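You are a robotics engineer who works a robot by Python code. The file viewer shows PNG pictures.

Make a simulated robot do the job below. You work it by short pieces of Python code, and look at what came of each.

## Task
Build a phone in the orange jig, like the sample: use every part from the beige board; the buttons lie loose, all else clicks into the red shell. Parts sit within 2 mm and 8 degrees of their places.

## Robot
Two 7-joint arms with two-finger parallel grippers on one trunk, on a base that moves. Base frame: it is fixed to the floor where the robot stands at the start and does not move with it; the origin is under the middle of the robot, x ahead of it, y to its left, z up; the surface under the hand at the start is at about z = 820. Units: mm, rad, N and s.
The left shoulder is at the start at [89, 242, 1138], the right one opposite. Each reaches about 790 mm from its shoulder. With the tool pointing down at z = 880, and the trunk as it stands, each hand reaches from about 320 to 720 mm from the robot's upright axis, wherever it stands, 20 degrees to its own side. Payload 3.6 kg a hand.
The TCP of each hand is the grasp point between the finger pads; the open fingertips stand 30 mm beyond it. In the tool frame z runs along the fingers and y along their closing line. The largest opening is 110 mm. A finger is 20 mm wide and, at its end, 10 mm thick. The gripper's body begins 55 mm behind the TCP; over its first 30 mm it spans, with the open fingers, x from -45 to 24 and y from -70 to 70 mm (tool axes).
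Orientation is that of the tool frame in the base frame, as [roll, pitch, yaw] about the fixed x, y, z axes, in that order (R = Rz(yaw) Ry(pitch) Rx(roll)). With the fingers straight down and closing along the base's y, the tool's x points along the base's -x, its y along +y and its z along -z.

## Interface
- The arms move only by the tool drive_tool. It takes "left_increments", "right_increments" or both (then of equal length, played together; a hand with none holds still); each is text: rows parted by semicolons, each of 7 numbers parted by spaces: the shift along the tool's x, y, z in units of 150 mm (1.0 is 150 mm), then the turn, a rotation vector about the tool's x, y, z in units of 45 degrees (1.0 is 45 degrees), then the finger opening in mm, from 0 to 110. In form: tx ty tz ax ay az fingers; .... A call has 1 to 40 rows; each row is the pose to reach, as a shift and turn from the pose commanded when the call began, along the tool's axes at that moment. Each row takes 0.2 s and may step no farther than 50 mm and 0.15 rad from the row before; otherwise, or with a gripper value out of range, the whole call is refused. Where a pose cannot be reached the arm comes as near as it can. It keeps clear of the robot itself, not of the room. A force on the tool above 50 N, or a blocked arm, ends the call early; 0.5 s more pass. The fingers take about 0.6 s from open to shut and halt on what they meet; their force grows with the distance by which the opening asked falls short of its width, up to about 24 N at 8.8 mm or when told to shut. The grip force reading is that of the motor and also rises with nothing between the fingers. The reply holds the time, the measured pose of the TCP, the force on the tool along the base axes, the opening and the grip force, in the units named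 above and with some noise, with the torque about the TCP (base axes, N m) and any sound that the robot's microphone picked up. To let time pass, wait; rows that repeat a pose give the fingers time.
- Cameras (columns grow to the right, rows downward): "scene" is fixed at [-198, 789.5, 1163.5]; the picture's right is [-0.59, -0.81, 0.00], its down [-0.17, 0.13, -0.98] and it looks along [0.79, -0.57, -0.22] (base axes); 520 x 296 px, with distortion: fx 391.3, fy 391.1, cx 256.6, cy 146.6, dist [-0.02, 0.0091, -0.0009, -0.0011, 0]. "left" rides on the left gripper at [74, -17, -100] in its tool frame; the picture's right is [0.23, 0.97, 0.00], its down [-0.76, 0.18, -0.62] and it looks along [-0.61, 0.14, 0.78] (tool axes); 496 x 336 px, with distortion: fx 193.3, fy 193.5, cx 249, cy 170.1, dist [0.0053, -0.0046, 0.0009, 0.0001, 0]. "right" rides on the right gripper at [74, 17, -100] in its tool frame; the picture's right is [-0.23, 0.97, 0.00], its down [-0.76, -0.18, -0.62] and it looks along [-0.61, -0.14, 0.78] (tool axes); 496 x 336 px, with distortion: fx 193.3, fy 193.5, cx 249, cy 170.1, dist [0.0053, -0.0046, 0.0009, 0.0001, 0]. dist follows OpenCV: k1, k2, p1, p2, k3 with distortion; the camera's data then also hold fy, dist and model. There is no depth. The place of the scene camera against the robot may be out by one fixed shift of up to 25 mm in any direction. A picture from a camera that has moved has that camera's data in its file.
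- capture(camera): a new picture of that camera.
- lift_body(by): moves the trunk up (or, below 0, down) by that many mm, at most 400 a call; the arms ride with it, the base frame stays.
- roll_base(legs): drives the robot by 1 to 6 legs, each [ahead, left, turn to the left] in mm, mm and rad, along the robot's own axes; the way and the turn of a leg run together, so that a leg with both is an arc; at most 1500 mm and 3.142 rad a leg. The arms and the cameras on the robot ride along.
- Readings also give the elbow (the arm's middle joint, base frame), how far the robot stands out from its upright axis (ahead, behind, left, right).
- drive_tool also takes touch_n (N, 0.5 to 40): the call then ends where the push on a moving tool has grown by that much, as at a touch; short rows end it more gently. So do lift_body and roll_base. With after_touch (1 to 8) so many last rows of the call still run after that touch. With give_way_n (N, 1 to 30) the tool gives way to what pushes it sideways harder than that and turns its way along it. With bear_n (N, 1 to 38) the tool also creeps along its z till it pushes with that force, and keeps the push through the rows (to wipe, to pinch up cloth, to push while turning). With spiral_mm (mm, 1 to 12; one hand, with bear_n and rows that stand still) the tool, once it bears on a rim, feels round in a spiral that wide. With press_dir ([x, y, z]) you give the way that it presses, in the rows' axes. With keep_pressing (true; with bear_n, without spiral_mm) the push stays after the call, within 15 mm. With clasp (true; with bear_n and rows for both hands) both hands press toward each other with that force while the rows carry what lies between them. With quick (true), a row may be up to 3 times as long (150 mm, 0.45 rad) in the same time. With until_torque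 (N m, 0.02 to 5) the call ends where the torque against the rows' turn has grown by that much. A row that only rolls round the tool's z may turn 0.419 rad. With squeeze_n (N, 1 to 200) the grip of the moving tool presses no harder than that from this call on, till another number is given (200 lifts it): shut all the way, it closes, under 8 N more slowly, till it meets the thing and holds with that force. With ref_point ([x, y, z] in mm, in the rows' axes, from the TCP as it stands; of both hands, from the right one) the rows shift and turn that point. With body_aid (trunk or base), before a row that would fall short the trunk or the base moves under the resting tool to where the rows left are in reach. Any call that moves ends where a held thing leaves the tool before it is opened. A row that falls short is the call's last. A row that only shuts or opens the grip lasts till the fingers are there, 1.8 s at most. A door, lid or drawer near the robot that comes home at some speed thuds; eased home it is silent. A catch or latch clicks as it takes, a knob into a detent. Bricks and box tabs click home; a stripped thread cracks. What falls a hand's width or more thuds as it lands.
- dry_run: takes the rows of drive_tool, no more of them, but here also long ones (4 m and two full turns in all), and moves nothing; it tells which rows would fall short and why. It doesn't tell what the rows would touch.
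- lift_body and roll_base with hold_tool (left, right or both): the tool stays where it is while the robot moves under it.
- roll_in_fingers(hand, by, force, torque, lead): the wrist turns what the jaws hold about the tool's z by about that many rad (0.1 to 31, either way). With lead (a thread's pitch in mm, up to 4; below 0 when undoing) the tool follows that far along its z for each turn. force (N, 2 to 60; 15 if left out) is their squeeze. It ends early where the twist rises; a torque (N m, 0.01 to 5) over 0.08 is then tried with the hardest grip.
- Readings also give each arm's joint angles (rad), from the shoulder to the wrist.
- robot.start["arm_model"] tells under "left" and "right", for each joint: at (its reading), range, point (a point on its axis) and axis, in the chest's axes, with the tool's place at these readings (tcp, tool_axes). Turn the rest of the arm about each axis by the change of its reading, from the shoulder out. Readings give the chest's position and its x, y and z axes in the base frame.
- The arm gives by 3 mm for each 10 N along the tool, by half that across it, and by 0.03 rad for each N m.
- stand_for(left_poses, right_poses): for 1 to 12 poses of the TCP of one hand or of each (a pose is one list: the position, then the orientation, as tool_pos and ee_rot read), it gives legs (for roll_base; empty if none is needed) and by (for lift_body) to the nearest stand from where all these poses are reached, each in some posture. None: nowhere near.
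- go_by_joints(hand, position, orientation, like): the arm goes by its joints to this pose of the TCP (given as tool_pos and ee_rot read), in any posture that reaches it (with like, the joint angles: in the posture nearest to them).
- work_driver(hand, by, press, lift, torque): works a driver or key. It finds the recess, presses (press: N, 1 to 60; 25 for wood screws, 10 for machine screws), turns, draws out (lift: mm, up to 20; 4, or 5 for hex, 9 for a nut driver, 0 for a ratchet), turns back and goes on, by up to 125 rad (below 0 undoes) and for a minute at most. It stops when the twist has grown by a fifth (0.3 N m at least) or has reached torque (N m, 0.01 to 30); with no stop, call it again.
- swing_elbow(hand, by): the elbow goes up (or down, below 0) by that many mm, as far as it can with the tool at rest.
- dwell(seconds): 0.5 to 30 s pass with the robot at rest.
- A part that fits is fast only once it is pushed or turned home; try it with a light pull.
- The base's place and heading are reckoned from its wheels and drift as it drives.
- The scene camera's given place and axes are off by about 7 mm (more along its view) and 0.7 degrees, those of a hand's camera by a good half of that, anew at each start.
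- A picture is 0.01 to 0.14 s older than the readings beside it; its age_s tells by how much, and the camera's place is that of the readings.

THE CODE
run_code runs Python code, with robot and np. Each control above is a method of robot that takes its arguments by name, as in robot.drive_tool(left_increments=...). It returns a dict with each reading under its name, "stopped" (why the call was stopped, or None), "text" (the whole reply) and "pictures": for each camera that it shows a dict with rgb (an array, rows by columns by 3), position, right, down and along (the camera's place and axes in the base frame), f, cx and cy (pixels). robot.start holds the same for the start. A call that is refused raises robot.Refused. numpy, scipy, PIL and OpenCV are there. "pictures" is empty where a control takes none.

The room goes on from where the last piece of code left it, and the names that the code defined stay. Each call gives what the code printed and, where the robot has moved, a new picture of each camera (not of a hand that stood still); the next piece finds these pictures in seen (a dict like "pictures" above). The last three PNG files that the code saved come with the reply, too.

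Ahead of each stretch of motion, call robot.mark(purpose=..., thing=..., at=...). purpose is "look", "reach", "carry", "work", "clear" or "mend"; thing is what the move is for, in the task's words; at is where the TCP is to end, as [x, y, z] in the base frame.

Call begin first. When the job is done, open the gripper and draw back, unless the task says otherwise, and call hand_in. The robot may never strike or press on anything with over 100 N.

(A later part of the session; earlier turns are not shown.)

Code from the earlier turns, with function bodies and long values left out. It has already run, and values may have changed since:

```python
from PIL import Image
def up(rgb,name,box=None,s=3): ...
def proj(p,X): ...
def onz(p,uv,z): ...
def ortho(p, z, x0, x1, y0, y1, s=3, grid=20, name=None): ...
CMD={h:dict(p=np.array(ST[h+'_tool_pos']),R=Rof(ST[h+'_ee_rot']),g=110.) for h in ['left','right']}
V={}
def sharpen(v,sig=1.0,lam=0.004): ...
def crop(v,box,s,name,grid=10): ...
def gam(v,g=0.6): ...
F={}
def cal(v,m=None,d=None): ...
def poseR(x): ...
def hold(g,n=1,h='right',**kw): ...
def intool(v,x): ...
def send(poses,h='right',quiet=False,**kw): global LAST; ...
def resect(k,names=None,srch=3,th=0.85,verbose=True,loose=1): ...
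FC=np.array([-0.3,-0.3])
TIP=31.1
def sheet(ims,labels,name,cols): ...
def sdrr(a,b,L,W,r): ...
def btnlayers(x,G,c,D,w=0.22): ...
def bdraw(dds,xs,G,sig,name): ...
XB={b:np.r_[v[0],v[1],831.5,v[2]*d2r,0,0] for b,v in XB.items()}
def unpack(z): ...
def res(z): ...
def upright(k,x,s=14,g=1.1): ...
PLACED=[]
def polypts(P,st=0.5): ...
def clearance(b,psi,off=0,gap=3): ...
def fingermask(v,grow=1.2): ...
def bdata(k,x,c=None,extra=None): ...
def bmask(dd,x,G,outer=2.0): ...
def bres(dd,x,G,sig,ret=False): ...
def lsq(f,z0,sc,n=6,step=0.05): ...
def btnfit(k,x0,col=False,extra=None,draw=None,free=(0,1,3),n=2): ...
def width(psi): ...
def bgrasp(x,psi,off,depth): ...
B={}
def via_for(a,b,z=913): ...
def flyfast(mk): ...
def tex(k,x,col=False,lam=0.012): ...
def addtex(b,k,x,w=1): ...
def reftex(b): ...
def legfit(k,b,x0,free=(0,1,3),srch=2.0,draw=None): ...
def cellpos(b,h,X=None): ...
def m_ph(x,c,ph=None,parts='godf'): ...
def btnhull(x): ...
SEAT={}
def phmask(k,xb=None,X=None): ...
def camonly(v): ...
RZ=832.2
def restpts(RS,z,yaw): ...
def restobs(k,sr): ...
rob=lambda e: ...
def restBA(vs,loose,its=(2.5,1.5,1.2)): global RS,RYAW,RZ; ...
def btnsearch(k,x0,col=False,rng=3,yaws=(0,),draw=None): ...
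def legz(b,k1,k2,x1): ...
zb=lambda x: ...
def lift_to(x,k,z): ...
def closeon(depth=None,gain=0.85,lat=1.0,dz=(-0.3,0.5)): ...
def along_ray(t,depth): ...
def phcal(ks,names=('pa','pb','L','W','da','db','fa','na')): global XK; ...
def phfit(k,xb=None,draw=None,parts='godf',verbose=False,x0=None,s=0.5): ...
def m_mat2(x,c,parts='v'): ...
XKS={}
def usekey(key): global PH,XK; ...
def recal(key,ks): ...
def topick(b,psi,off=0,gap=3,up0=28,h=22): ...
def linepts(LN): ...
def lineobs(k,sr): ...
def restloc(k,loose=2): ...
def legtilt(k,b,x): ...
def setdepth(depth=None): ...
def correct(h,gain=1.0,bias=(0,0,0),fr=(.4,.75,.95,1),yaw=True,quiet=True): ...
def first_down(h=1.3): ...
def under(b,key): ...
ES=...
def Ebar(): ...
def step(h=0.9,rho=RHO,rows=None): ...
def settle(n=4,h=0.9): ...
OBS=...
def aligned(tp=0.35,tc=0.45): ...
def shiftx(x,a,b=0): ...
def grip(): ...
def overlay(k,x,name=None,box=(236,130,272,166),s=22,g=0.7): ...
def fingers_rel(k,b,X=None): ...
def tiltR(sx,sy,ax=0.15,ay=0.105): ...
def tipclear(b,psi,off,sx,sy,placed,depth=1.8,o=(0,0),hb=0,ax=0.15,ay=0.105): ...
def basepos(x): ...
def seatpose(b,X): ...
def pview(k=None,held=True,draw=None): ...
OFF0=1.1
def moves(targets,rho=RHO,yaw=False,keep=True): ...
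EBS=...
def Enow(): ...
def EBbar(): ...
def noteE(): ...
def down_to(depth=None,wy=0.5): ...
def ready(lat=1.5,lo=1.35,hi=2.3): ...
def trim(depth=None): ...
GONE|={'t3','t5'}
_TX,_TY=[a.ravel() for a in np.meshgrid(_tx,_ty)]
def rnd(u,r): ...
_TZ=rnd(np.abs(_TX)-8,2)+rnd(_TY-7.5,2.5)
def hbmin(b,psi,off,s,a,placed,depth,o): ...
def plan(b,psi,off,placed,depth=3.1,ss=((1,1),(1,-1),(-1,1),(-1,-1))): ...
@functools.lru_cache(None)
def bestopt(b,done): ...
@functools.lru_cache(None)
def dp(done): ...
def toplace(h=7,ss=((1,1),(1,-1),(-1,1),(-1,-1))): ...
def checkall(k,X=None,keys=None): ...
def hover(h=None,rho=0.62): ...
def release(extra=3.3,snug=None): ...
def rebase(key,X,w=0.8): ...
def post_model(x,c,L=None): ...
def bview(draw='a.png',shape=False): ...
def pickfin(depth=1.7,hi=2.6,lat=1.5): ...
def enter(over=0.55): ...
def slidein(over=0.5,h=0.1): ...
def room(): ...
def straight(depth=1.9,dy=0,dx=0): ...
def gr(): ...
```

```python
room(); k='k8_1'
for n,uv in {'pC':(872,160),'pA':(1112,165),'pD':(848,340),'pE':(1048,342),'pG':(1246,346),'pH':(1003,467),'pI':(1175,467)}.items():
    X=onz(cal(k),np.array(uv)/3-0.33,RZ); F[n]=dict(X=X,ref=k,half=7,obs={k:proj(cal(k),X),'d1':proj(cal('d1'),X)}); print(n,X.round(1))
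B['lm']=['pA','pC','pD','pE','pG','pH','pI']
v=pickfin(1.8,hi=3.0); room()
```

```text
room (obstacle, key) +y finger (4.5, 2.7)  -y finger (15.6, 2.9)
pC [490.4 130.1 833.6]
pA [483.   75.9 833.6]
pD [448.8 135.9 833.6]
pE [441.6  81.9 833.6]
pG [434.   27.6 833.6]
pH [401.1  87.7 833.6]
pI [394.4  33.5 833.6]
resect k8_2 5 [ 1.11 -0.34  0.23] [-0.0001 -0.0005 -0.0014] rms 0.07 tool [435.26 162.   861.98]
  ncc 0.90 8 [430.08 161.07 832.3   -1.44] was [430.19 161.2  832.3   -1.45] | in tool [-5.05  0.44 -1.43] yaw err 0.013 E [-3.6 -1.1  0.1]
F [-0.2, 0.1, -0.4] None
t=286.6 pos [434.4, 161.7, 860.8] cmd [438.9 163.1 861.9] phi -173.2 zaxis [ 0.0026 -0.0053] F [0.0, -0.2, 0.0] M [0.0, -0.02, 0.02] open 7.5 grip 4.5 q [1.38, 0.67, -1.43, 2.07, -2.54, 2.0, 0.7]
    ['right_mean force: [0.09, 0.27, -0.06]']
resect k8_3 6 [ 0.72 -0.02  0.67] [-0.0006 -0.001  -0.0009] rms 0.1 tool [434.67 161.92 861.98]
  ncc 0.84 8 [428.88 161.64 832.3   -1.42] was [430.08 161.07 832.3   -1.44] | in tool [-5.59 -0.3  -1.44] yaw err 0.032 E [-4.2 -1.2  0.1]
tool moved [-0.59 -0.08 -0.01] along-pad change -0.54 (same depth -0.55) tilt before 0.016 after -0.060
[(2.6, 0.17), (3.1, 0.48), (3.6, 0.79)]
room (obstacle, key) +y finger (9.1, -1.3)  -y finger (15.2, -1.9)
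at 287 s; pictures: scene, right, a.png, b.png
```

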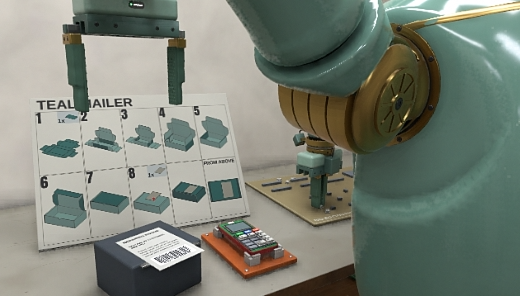

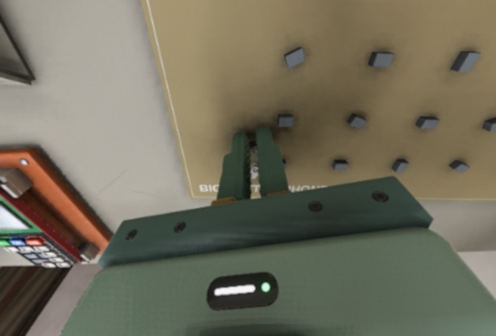

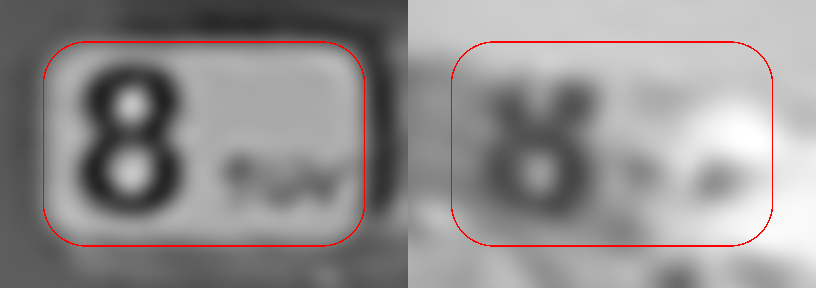

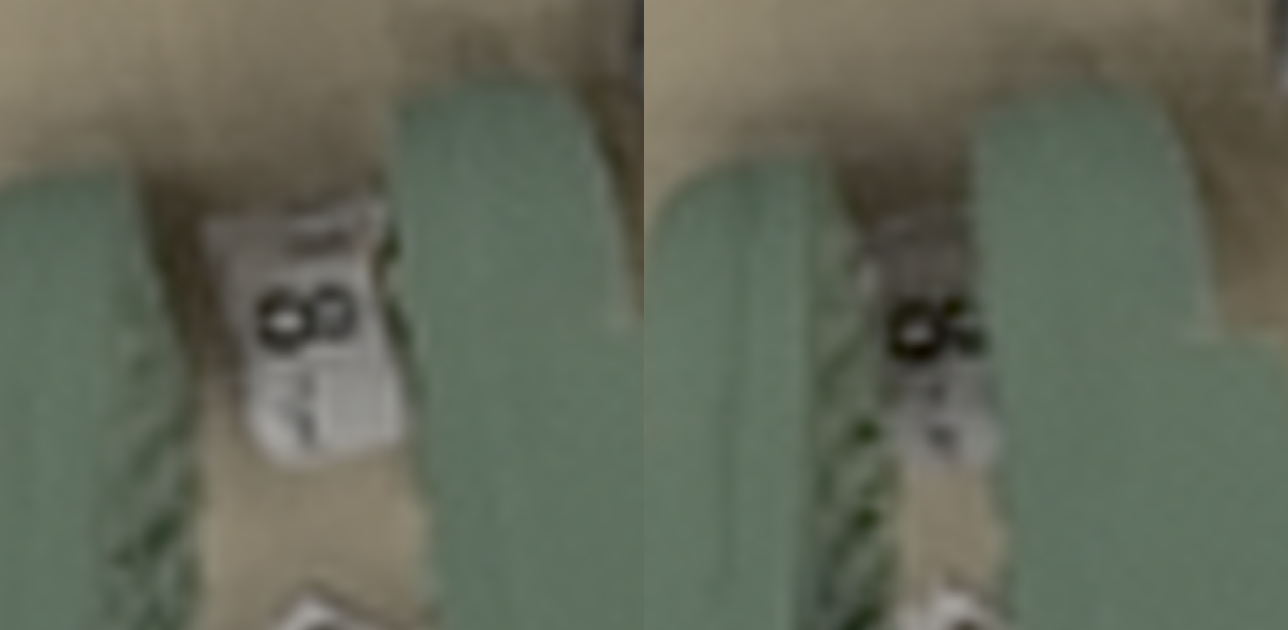

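```python
setdepth(3.0); GONE.add('k8'); B['e'][0]=-B['psi']; B['sth']=0.35
v=toplace(h=9)
up(gam(sharpen(v,0.8,0.008),0.8)['rgb'],'b.png',s=4,box=(130,40,380,240))
```

```text
depth 3.00 in tool [-4.63 -0.12 -3.  ]
corner depth 1.7 hb 0.19 s (1, -1) slopes (0.19, 0.13)
t=289.7 pos [330.7, 414.4, 900.1] cmd [334.7 417.  901. ] phi -94.5 zaxis [-0.1757  0.1319] F [0.5, 0.9, 0.2] M [-0.07, -0.02, 0.02] open 7.8 grip 4.7 q [1.51, -0.06, -1.51, 1.68, -2.24, 1.81, -0.24]
q8_4 base offset [-0.79 -1.24  9.41] yaw 0.012 tilt -0.03 | ncc 0.91 slip [-0.05  0.01] | mat [-0.13 -0.14  0.25  0.  ] E [-2.56 -3.02 -2.05  0.01] F [0.5, 0.9, 0.2]
at 290 s; pictures: scene, right, a.png, s.png, b.png
```

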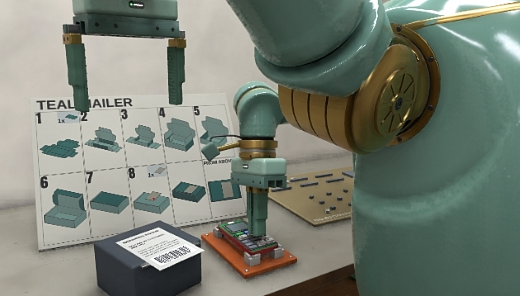

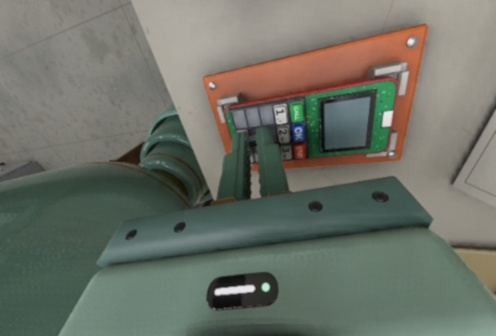

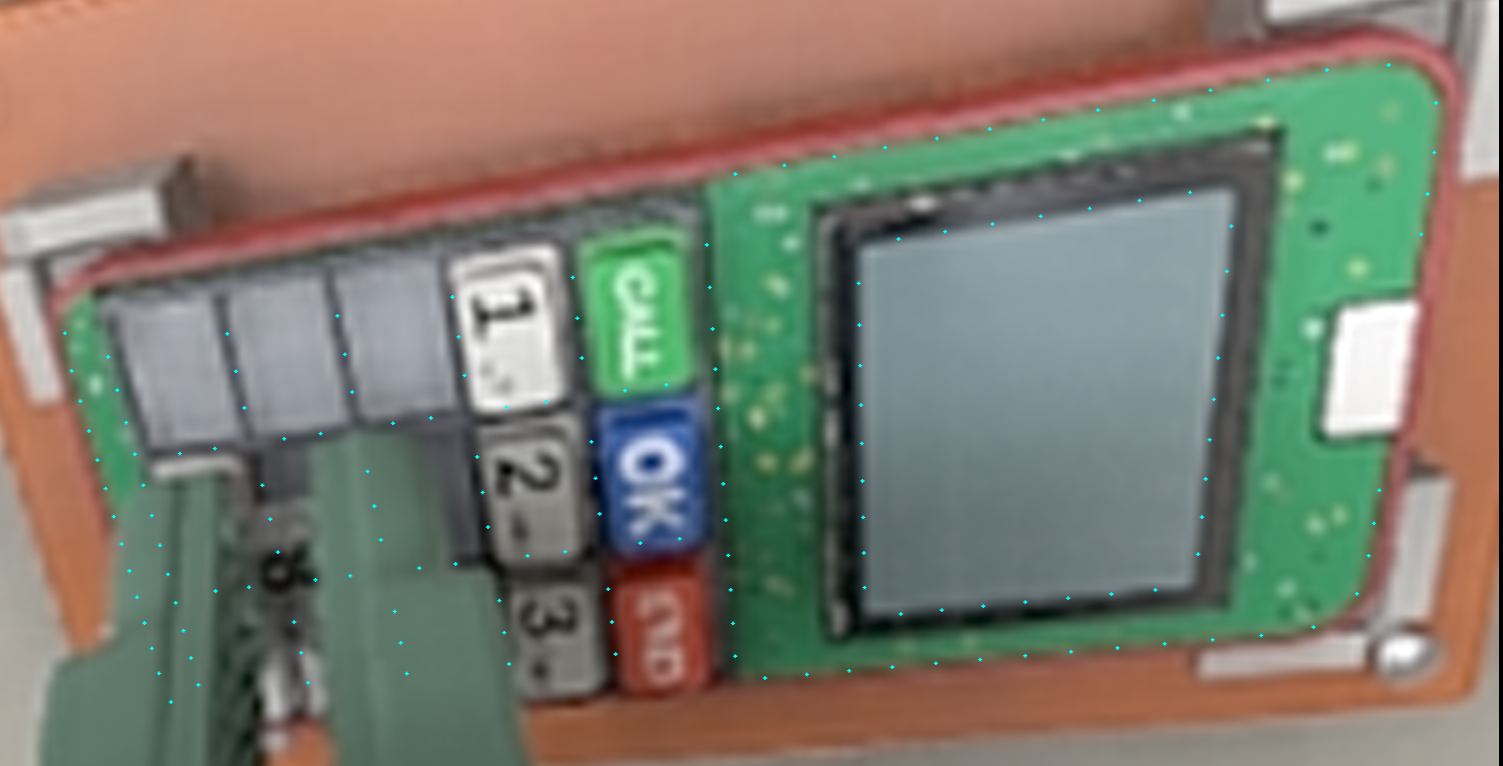

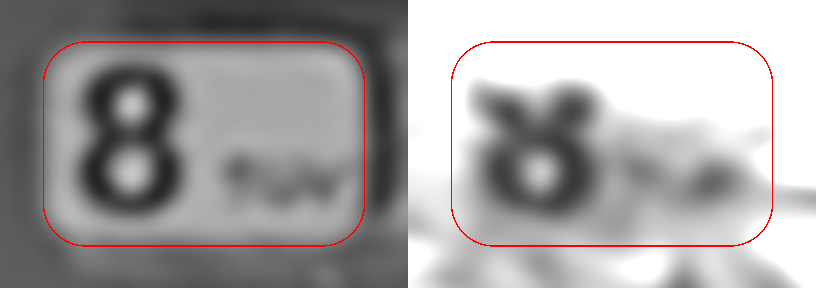

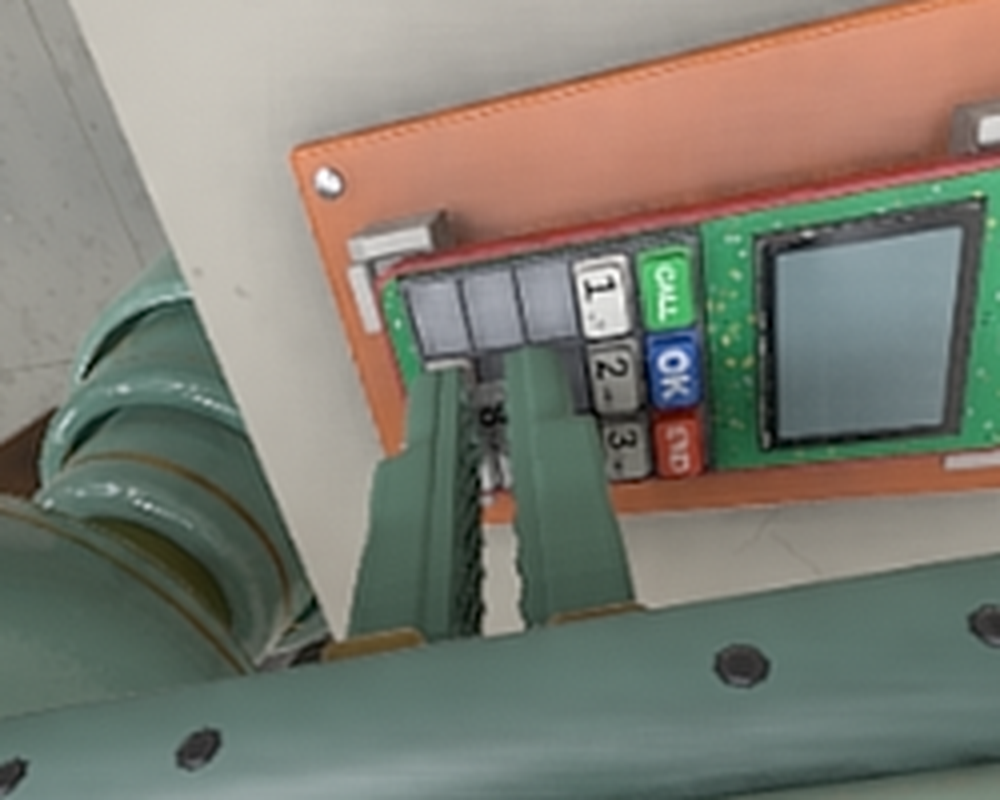

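```python
B['Es']=[np.array([-2.6,-1.6,-1.9])]*4
v=enter(0.45)
```

```text
move [-0.11  1.48 -6.65] turn -0.012
q8_5 base offset [-1.87  2.85  2.82] yaw -0.005 tilt -0.06 | ncc 0.93 slip [-0.07  0.04] | mat [-0.04 -0.21  0.19  0.  ] E [-3.29 -0.55 -1.98  0.01] F [-0.2, 0.3, -0.1]
NOT slid in
at 290 s; pictures: scene, right, s.png
```

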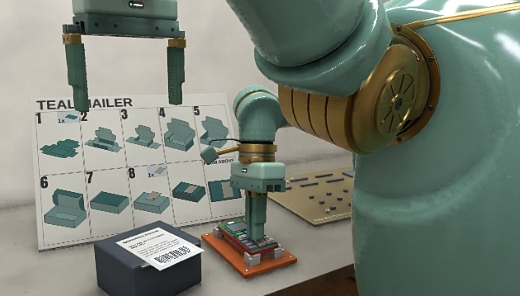

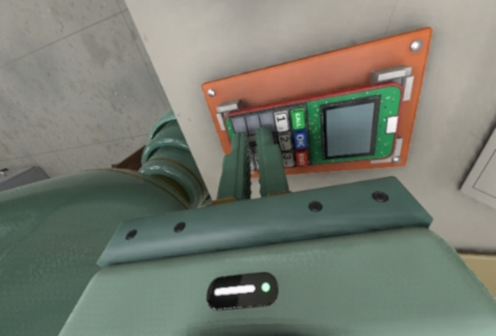

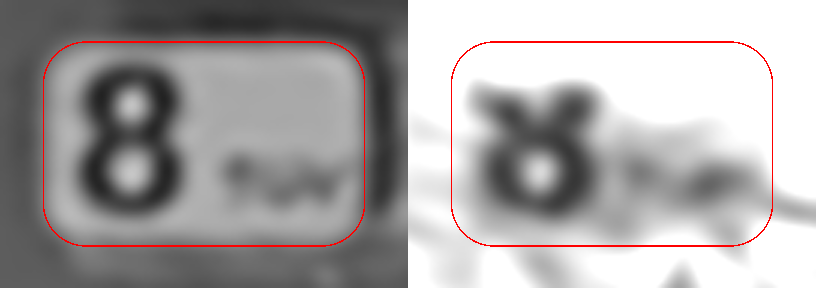

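```python
B['Es']=[B['E'][:3]]*6
v=slidein(0.45,B['hb']+0.15)
```

```text
move [ 1.95 -3.38 -2.58] turn 0.000
q8_6 base offset [0.26 0.35 0.31] yaw -0.005 tilt 0.00 | ncc 0.92 slip [-0.07  0.02] | mat [ 0.57 -0.34  0.22  0.  ] E [-3.19  0.15 -1.92  0.01] F [-2.3, 1.4, 0.9]
at 292 s; pictures: scene, s.png
```

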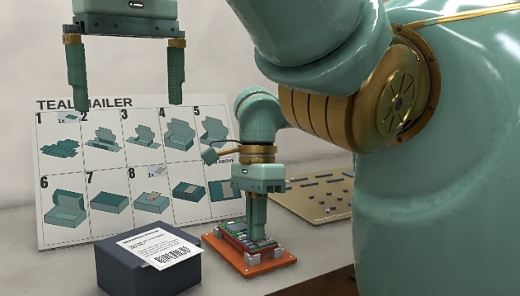

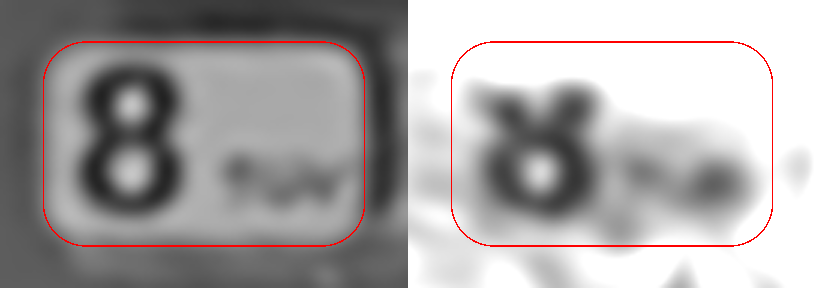

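```python
B['Es']=[B['E'][:3]]*20
def release(extra=3.3,snug=None,d=None):
    b=B['b']; c=CMD['right']; o0=B['o'].copy()
    if snug is not None:
        d=poseR(B['X'])@np.r_[snug*B['s']-o0[:2],min(0,B['hb']-o0[2])]; d[:2]+=0.4*(B['E'][:2]-Ebar()[:2])
    if d is not None: print('snug',np.round(d,2)); send([(c['p']+d,c['R'],c['g'])],quiet=True)
    robot.mark(purpose='clear',thing='button '+b,at=c['p'].round(1).tolist())
    r=hold(width(B['psi'])+extra,n=1)
    v=pview(held=False); SEAT[b]=(B['o'].copy(),B['dy'],B['tilt'],o0)
    a=crop(gam(sharpen(v,0.75,0.005),0.7),(205,100,305,180),9,None,grid=0); uv=proj(cal(B['k']),B['xb'][:3]); Image.fromarray(np.hstack([a,overlay(B['k'],B['xb'],box=tuple(np.r_[uv-18,uv+18].round()),s=20)])).save('b.png'); return v
v=release(d=np.array([-0.15,-0.6,-0.1]))
```

```text
snug [-0.15 -0.6  -0.1 ]
t=292.4 pos [331.3, 413.6, 890.8] cmd [336.4 414.5 891.7] phi -95.5 zaxis [-0.1788  0.1401] F [-0.5, 0.8, 0.4] M [0.04, 0.06, -0.01] open 11.5 grip 0.0 q [1.48, -0.05, -1.52, 1.67, -2.26, 1.78, -0.23]
    ['right_mean force: [-1.5, 1.32, 0.5]']
q8_7 base offset [-0.2  -0.02 -2.2 ] yaw 0.021 tilt -0.02 | ncc 0.93  | mat [ 0.58 -0.25  0.17  0.  ] E [-2.67 -0.27 -2.15  0.01] F [-0.5, 0.8, 0.4]
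at 292 s; pictures: scene, right, s.png, b.png
```

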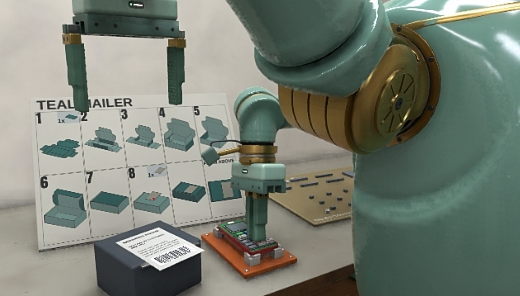

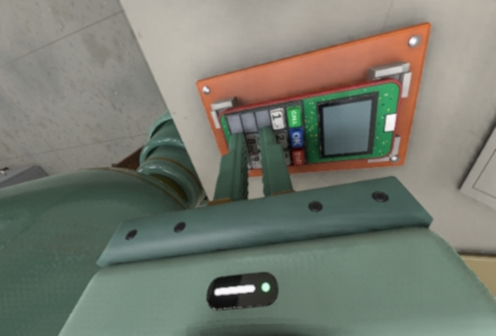

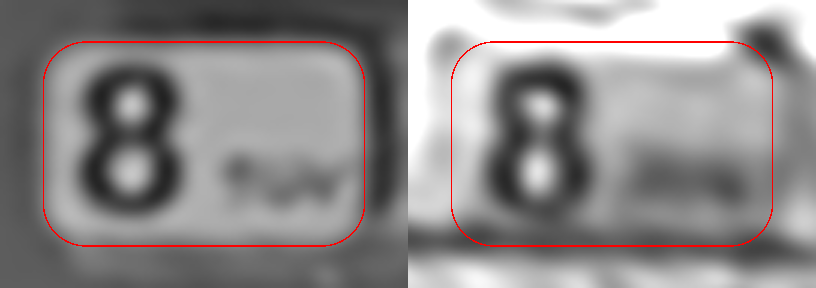

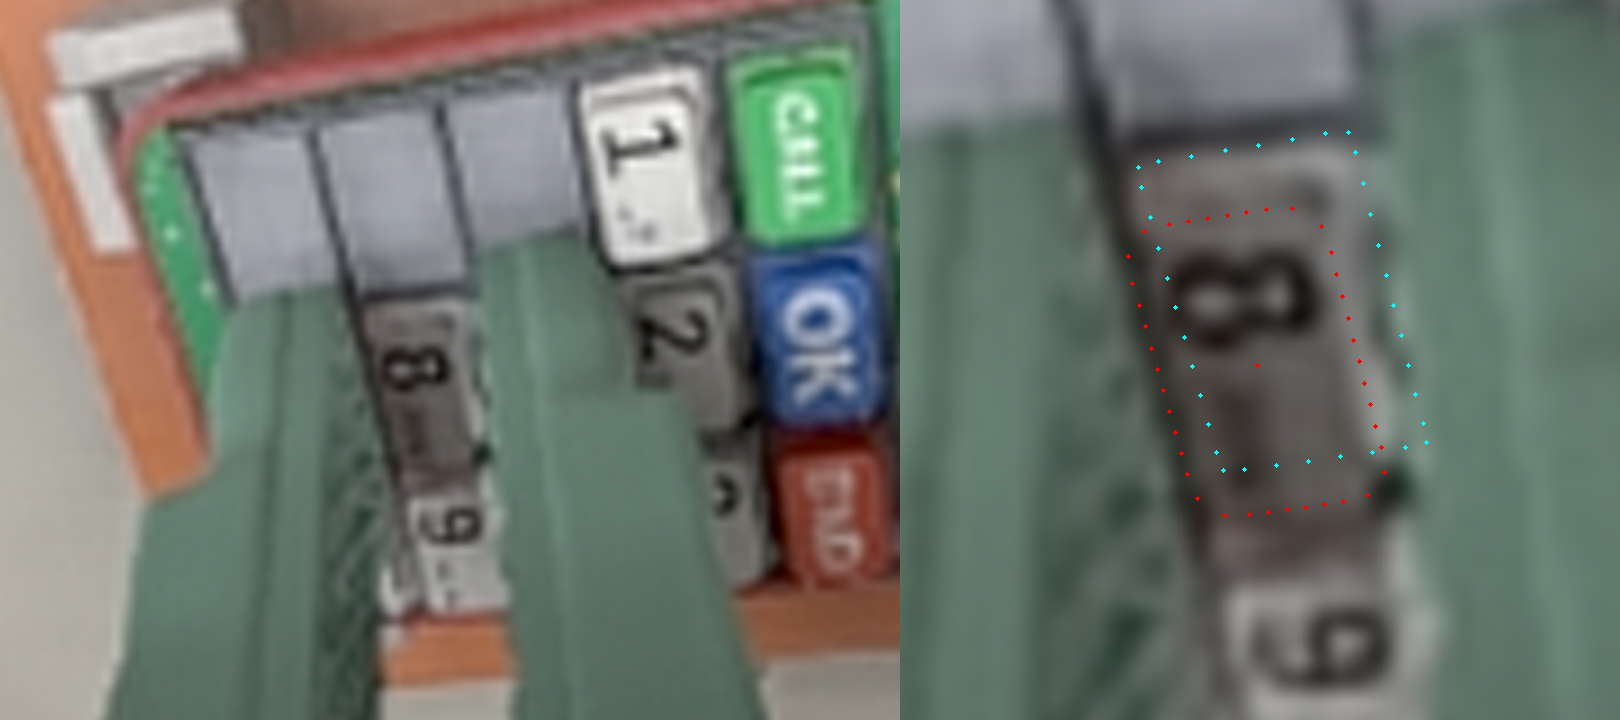

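```python
PLACED.append('8')
def plan(b,psi,off,placed,depth=3.1,ss=((1,1),(1,-1),(-1,1),(-1,-1)),axs=(0.10,0.13,0.16,0.19,0.22),ays=(0.07,0.10,0.13,0.16,0.19)):
    best=None
    for s in ss:
        s=np.array(s)
        for ax in axs:
            for ay in ays:
                hw=-min(ax*4.1-ay*7.45,ay*6.65-ax*4.9,0)
                hb=max(hbmin(b,psi,off,s,(ax,ay),placed,depth,-OFF0*s),hbmin(b,psi,off,s,(ax,ay),placed,depth,0.3*s),hw)
                cd=min(ax*4.9+ay*7.45-hb,1.7); sc=cd-1.5*(ax+ay)
                if best is None or sc>best[0]: best=(sc,round(float(cd),2),round(float(hb),2),tuple(int(u) for u in s),(ax,ay))
    return best[1:]
for off in (-3,-4,-5,-6,-7): print(off,plan('5',0,off,PLACED,3.3),plan('5',0,off,PLACED,2.8),clearance('5',0,off,2.5).round(1))
print(np.round(_TX,1)[:12],np.unique(np.round(_TY,1)),np.unique(np.round(_TZ,1)))
Image.fromarray(ortho(gam(sharpen(cal('k8_1'),.8,.01),.8),832.3,370,440,125,200,10,10)).save('a.png')
print([np.round(np.mean(P,0)) for P in OBS])
```

```text
-3 (0.09, 0.92, (1, 1), (0.1, 0.07)) (0.6, 0.41, (1, 1), (0.1, 0.07)) 0.9
-4 (1.5, 0.77, (1, 1), (0.22, 0.16)) (1.7, 0.19, (1, 1), (0.19, 0.13)) 1.9
-5 (1.57, 0.7, (1, 1), (0.22, 0.16)) (1.7, 0.19, (1, 1), (0.19, 0.13)) 2.9
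-6 (1.57, 0.48, (1, 1), (0.22, 0.13)) (1.7, 0.19, (1, 1), (0.19, 0.13)) 3.9
-7 (1.57, 0.48, (1, 1), (0.22, 0.13)) (1.7, 0.19, (1, 1), (0.19, 0.13)) 4.9
[-10.   -9.5  -9.   -8.5  -8.   -7.5  -7.   -6.5  -6.   -5.5  -5.   -4.5] [ 0.   0.5  1.   1.5  2.   2.5  3.   3.5  4.   4.5  5.   5.5  6.   6.5  7.   7.5  8.   8.5  9.   9.5 10. ] [0.  0.1 0.2 0.3 0.5 0.6 0.7 0.8 0.9 1.  1.1 1.2 1.3 1.7 2.  2.1 2.2 2.5 2.6 2.8 3.  3.2 4.5]
[array([579., 152.]), array([630., 146.]), array([618.,  57.]), array([568.,  63.]), array([607., -32.]), array([556., -25.]), array([ 570., -112.]), array([ 587., -193.]), array([ 510., -183.]), array([407., 141.]), array([449., 135.]), array([ 467., -154.])]
at 292 s; pictures: a.png
```

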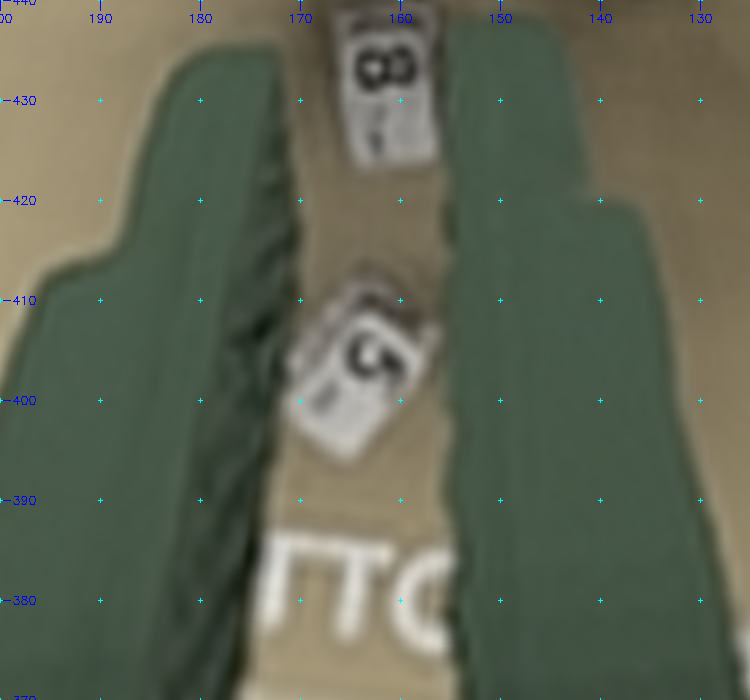

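```python
rebase(-1,B['X'],0.5); EB=np.mean(EBS[-6:],0)
v=topick('5',0,-5.5,gap=2.6,h=15); room()
```

```text
t=294.6 pos [406.0, 171.4, 875.2] cmd [409.1 170.2 877.3] phi -128.6 zaxis [ 0.0039 -0.0057] F [0.1, 0.0, 0.4] M [-0.01, 0.0, -0.01] open 18.8 grip 0.1 q [1.52, 0.66, -1.57, 2.17, -2.42, 1.9, 0.11]
no features
  ncc 0.87 5 [400.7  164.06 832.25  -2.25] was [401.43 163.72 832.25  -2.24] | in tool [-7.8  -0.4  12.31] yaw err -0.009 E [-3.  -0.  -1.6]
room (obstacle, key) +y finger (5.5, 3.0)  -y finger (24.1, 2.2)
at 295 s; pictures: scene, right, a.png, b.png
```

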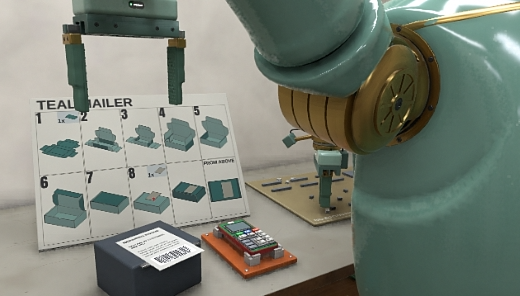

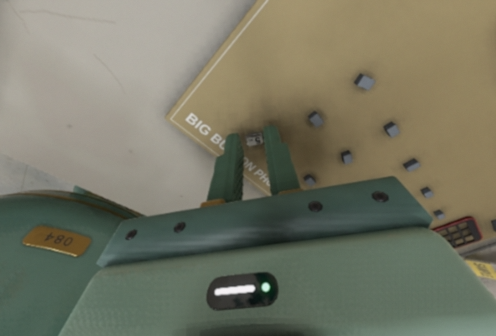

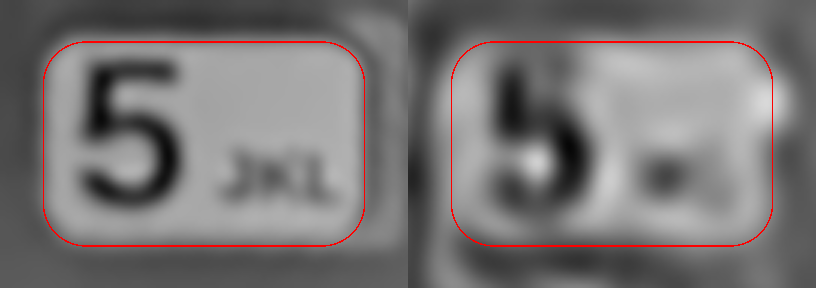

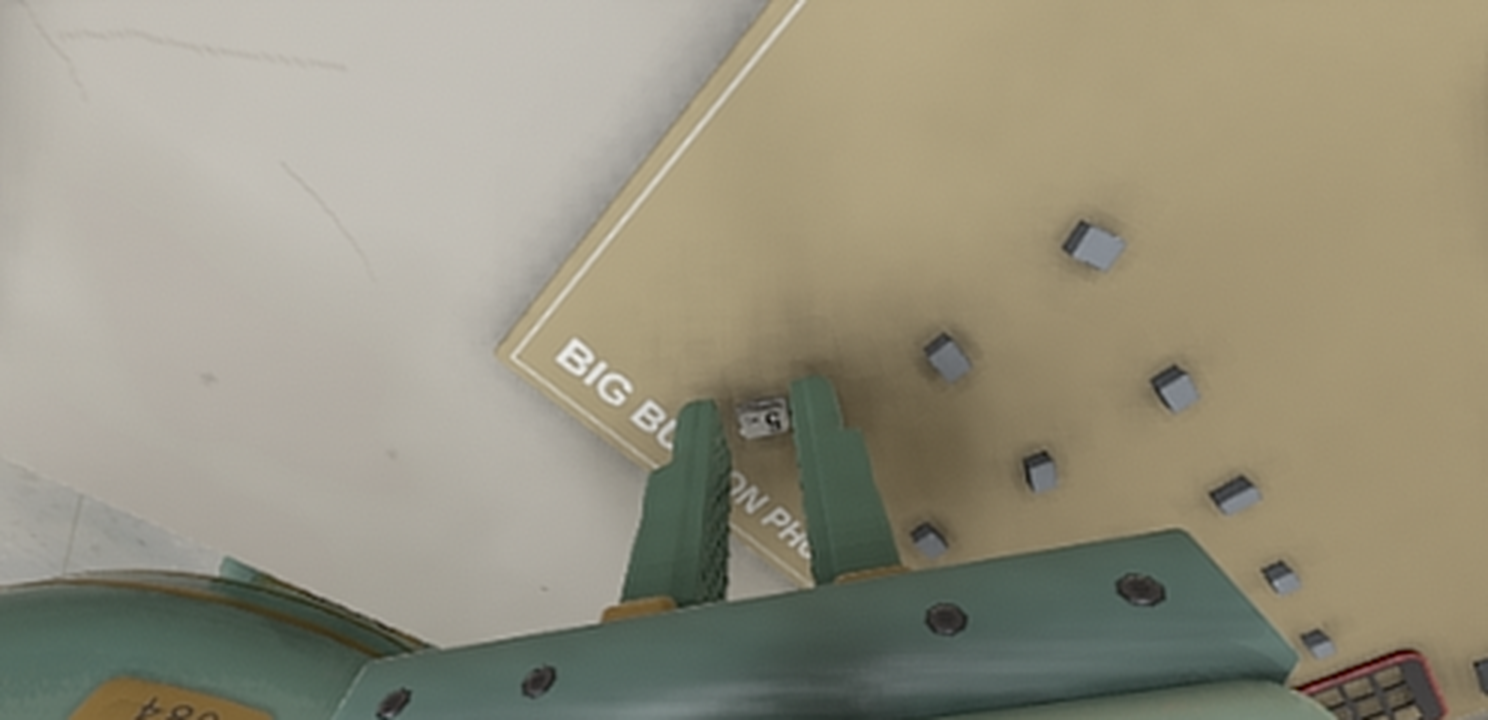

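```python
k='k8_1'
for n,uv,z,h in (('cor',(592,556),826.35,6),('BI',(622,535),826.35,6)):
    X=onz(cal(k),np.array(uv)/3-0.33,z); F[n]=dict(X=X,ref=k,half=h,obs={kk:proj(cal(kk),X) for kk in(k,'k8_2')}); print(n,X.round(1))
lm=['pA','pC','pD','pE','pG','pH','pI','cor','BI']
resect('k5_1',lm,th=0.7,loose=2); print([(n,(proj(cal('k5_1'),F[n]['X'])-F[n]['obs']['k5_1']).round(2)) for n in lm if 'k5_1' in F[n]['obs']])
x=legfit('k5_1','5',XB['5']); print(x.round(2), legfit('k8_1','5',XB['5']).round(2), (intool(V['k5_1'],x)[0]-np.r_[FC,TIP]).round(2))
```

```text
cor [373.6 230.3 826.4]
BI [382.3 216.7 826.4]
resect k5_1 3 [1.41 0.83 0.84] [-0.0014 -0.002  -0.002 ] rms 0.11 tool [407.54 171.01 876.49]
[('pA', array([0.15, 0.14])), ('cor', array([-0.04, -0.16])), ('BI', array([-0.08, -0.02]))]
[401.84 164.52 832.25  -2.25   0.     0.  ] [401.43 164.66 832.25  -2.24   0.     0.  ] [-8.28 -0.48 13.15]
at 295 s; pictures: none, as the robot has not moved
```

```python
k='k5_1'
for n,uv,z,h in (('cor',(520,355),826.35,6),('BI',(590,368),826.35,8),('pC',(1097,248),RZ,7),('pD',(950,362),RZ,7),('pA',(1178,392),RZ,7),('pE',(1041,477),RZ,7)):
    X=onz(cal(k),np.array(uv)/3-0.33,z); F[n]=dict(X=X,ref=k,half=h,obs={kk:proj(cal(kk),X) for kk in(k,'k8_1')})
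B['lm']=['cor','BI','pA','pC','pD','pE']; B['x']=x; B['t'],B['e']=intool(V[k],x)
v=down_to(1.7); room()
```

```text
resect k5_2 6 [ 1.8  -0.32 -0.12] [-0.0006 -0.0015 -0.0019] rms 0.09 tool [407.27 169.95 862.39]
  ncc 0.92 5 [401.87 164.53 832.25  -2.24] was [401.84 164.52 832.25  -2.25] | in tool [-7.23 -0.73 -0.95] yaw err 0.013 E [-1.6  0.1  0.3]
F [0.3, 1.0, -0.6] None
room (obstacle, key) +y finger (5.9, 3.3)  -y finger (23.5, 1.9)
at 296 s; pictures: scene, right, a.png
```

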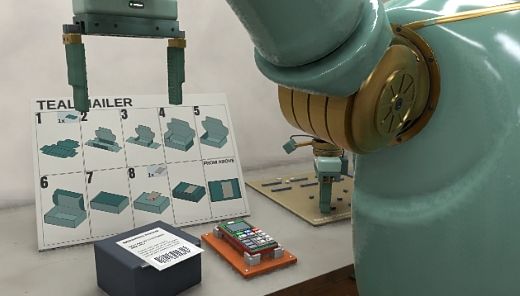

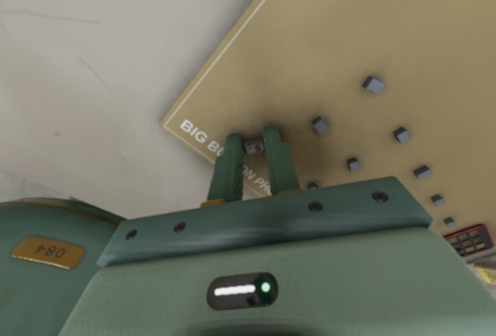

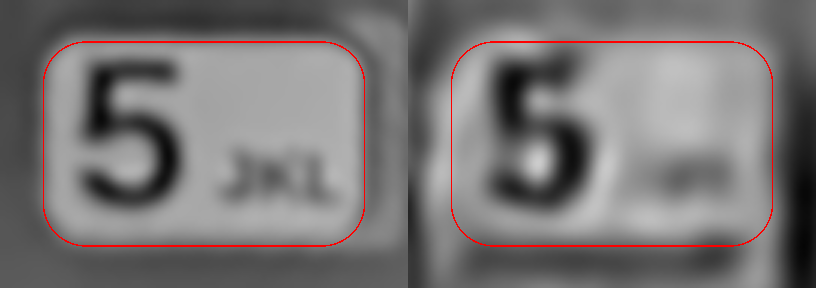

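```python
B['Eb']=[Enow()]*8
v=straight(1.75,dy=-0.6,dx=-1.8)
t=B['t']-np.r_[FC,TIP]
if ready(lo=1.25,hi=2.6) and -6.6<t[0]<-4.2: v=gr()
```

```text
down [-1.32 -0.78 -0.72]
resect k5_3 6 [1.49 0.12 0.5 ] [-0.0011 -0.0017 -0.0022] rms 0.11 tool [405.76 168.68 861.71]
  ncc 0.89 5 [401.79 164.53 832.25  -2.24] was [401.84 164.52 832.25  -2.25] | in tool [-5.38 -0.41 -1.64] yaw err 0.010 E [-1.8 -0.4  0.4]
F [-0.1, 0.2, -0.5] None
room (obstacle, key) +y finger (4.0, 3.0)  -y finger (23.1, 2.2)
t=296.7 pos [403.8, 168.6, 862.7] cmd [407.6 169.1 861.3] phi -128.9 zaxis [ 0.0039 -0.0057] F [1.0, -0.2, -0.4] M [-0.02, -0.05, 0.0] open 12.2 grip 4.4 q [1.5, 0.67, -1.59, 2.17, -2.45, 1.87, 0.13]
    ['right_mean force: [-0.11, -0.12, 0.36]']
resect k5_4 6 [ 1.59  0.99 -0.41] [-0.0009 -0.0013 -0.0022] rms 0.11 tool [405.34 169.34 862.27]
  ncc 0.91 5 [400.57 164.19 832.25  -2.25] was [401.79 164.53 832.25  -2.24] | in tool [-6.64 -0.41 -1.07] yaw err 0.004 E [-2.2  0.3  0.9]
tool moved [-0.41  0.66  0.56] along-pad change -1.27 (same depth -0.92) tilt before -0.016 after -0.049
[(2.6, -0.32), (3.1, -0.01), (3.6, 0.3)]
at 297 s; pictures: scene, right, a.png, b.png
```

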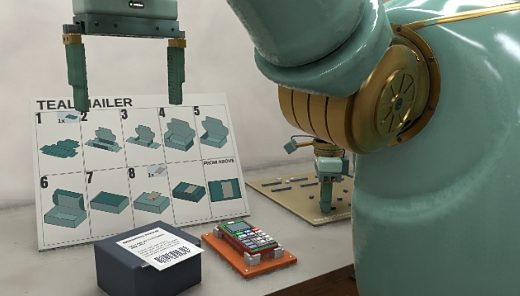

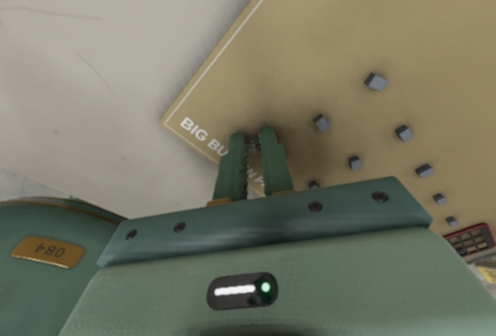

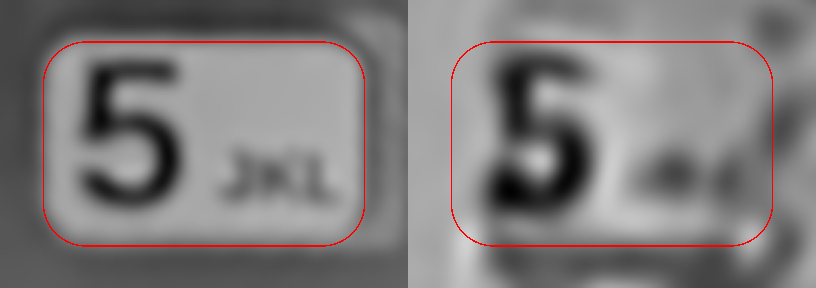

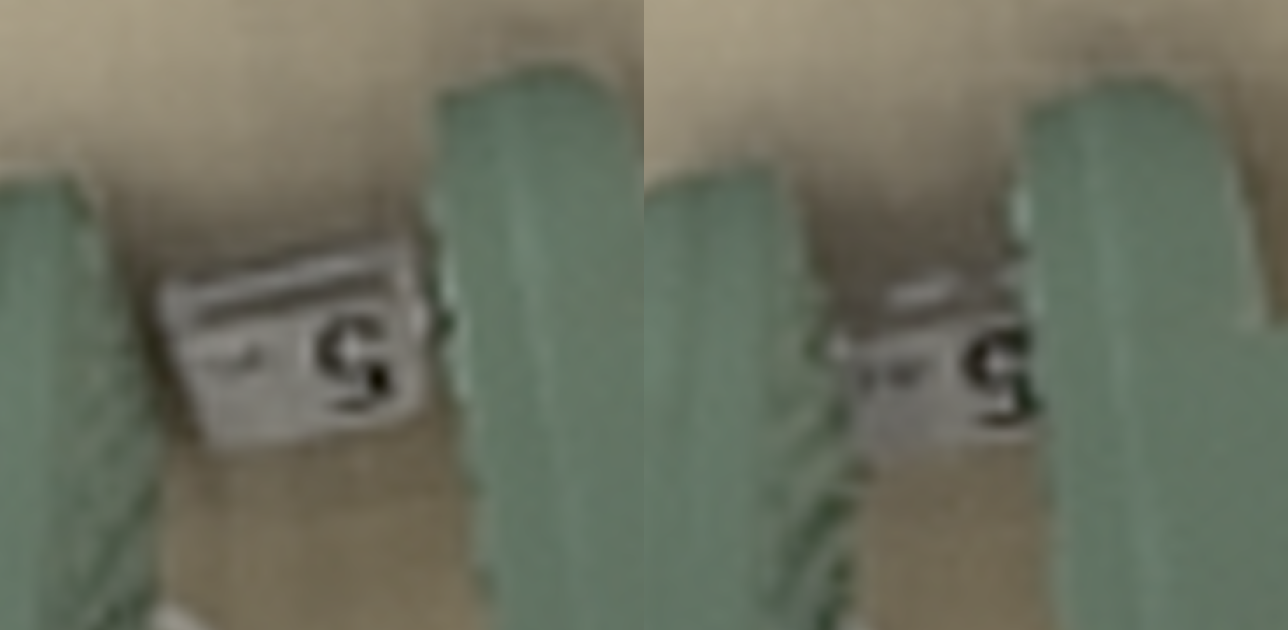

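```python
setdepth(2.95); GONE.add('k5'); B['e'][0]=-B['psi']; B['sth']=0.3
# the phone has shifted a little in its nest since the last view from this side
d=XKS[-1][:2]-np.array([337.30,414.51]); print(d, XKS[0].round(2), np.round(ES[0][-4:],2))
v=toplace(h=9)
up(gam(sharpen(v,0.8,0.008),0.8)['rgb'],'b.png',s=4,box=(130,40,380,240))
```

```text
depth 2.95 in tool [-5.48 -0.2  -2.95]
[ 1.09347329 -0.72208379] [338.6  415.52 855.85  -0.06   0.     0.  ] [[-2.24 -0.45 -1.43]
 [-1.17 -0.12 -1.09]
 [-1.42  0.31 -1.52]
 [-1.49  0.78  0.07]]
corner depth 1.7 hb 0.21 s (1, 1) slopes (0.22, 0.13)
t=300.9 pos [335.7, 420.1, 898.6] cmd [340.6 419.2 900.7] phi -4.9 zaxis [-0.2195 -0.1208] F [-0.7, 0.0, 0.7] M [0.0, -0.02, -0.01] open 12.7 grip 5.1 q [1.75, -0.24, -1.74, 1.4, -1.87, 1.79, -1.91]
q5_5 base offset [-2.21  1.29  8.8 ] yaw -0.014 tilt -0.02 | ncc 0.92 slip [-0.04  0.03] | mat [ 0.55 -0.82  0.21 -0.  ] E [-2.36  2.7  -1.91  0.02] F [-0.7, 0.0, 0.7]
at 301 s; pictures: scene, right, a.png, s.png, b.png
```

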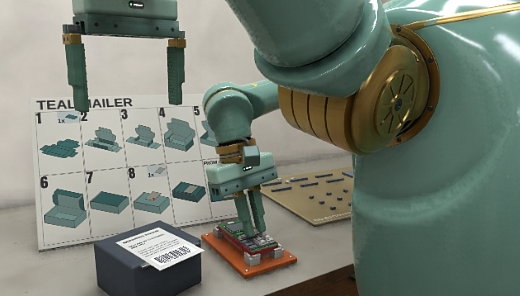

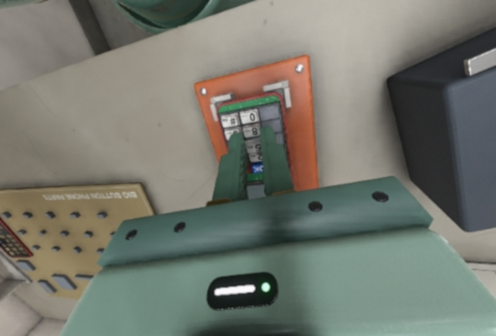

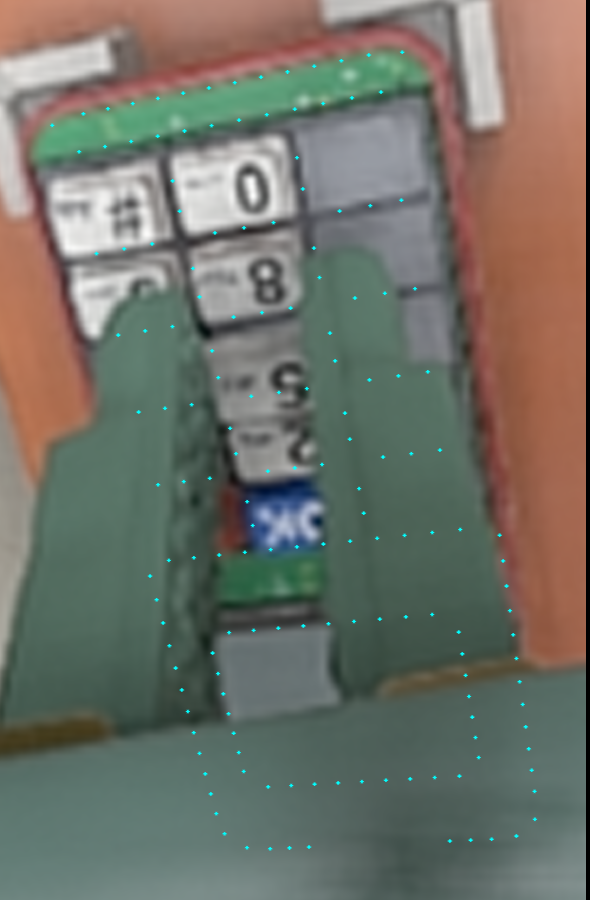

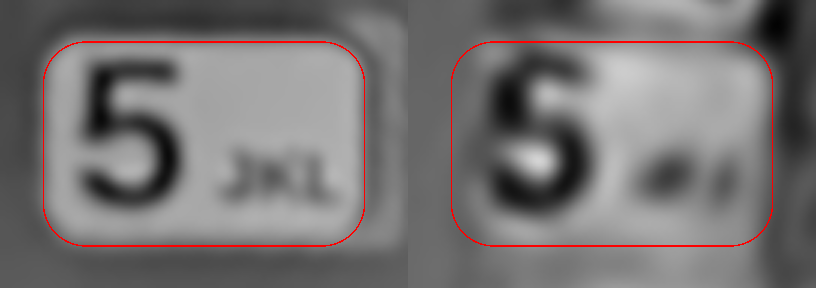

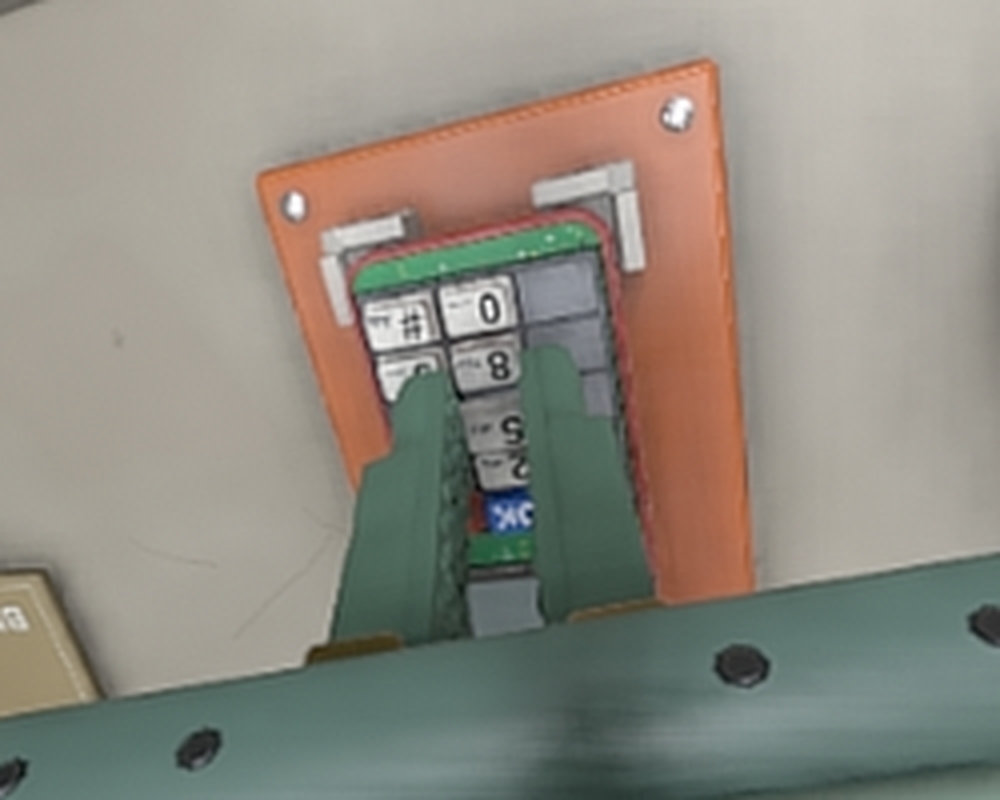

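```python
checkall(B['k'],keys=['#','0','8'])
rebase(0,B['X'],0.9); pview(k=B['k']); ES[0]=[np.array([-1.6,0.6,-1.8])]*4
B['Es']=[np.array([-1.8,0.8,-1.9])]*4
v=hover(rho=0.5)
```

```text
# [ 0.5  -0.31] yaw 0.003 ncc 0.95
     0 [-0.02  0.02] yaw -0.073 ncc 0.89
     8 [ 0.21 -0.41] yaw 0.022 ncc 0.96
q5_5 base offset [-2.28  1.48  8.74] yaw -0.017 tilt -0.02 | ncc 0.92 slip [-0.04  0.03] | mat [ 0.12 -0.27  0.18 -0.  ] E [-1.92  2.15 -1.88  0.02] F [-0.7, 0.0, 0.7]
  move [ 0.83 -1.89 -5.9 ] turn 0.017
q5_6 base offset [-0.61 -1.99  2.98] yaw 0.003 tilt -0.02 | ncc 0.92 slip [-0.03  0.04] | mat [ 0.09 -0.12  0.2  -0.  ] E [-1.37  0.45 -1.72  0.02] F [0.5, 0.0, 0.0]
at 302 s; pictures: scene, right, s.png
```

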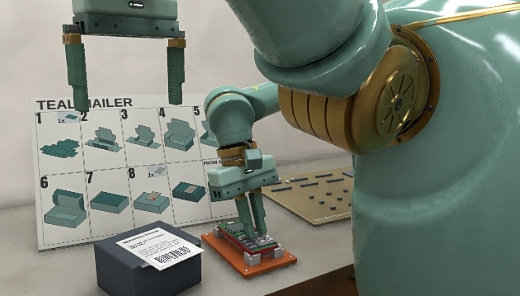

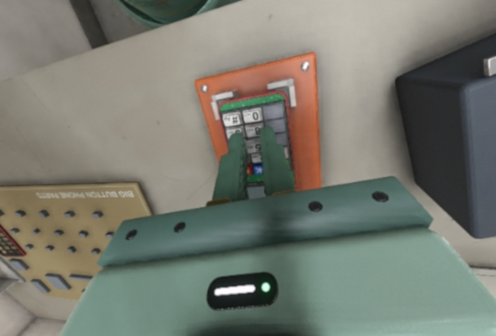

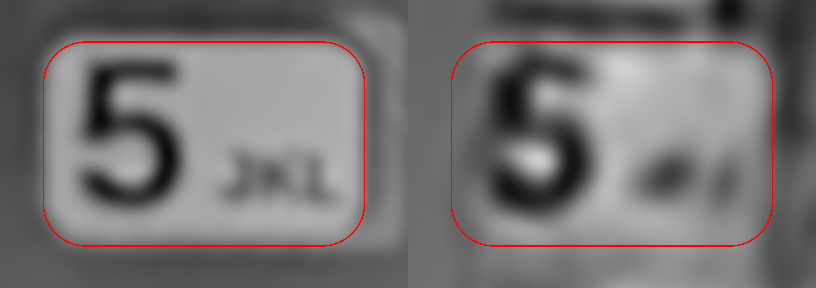

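```python
B['Es']+= [B['E'][:3]]*3
v=slidein(0.45,B['hb']+0.2)
```

```text
move [ 1.32  2.28 -2.72] turn 0.000
q5_7 base offset [0.35 0.36 0.48] yaw 0.001 tilt -0.02 | ncc 0.92 slip [-0.02  0.04] | mat [ 0.14 -0.12  0.19 -0.  ] E [-1.59  0.48 -1.5   0.02] F [-2.2, -0.8, 0.9]
at 303 s; pictures: scene, s.png
```

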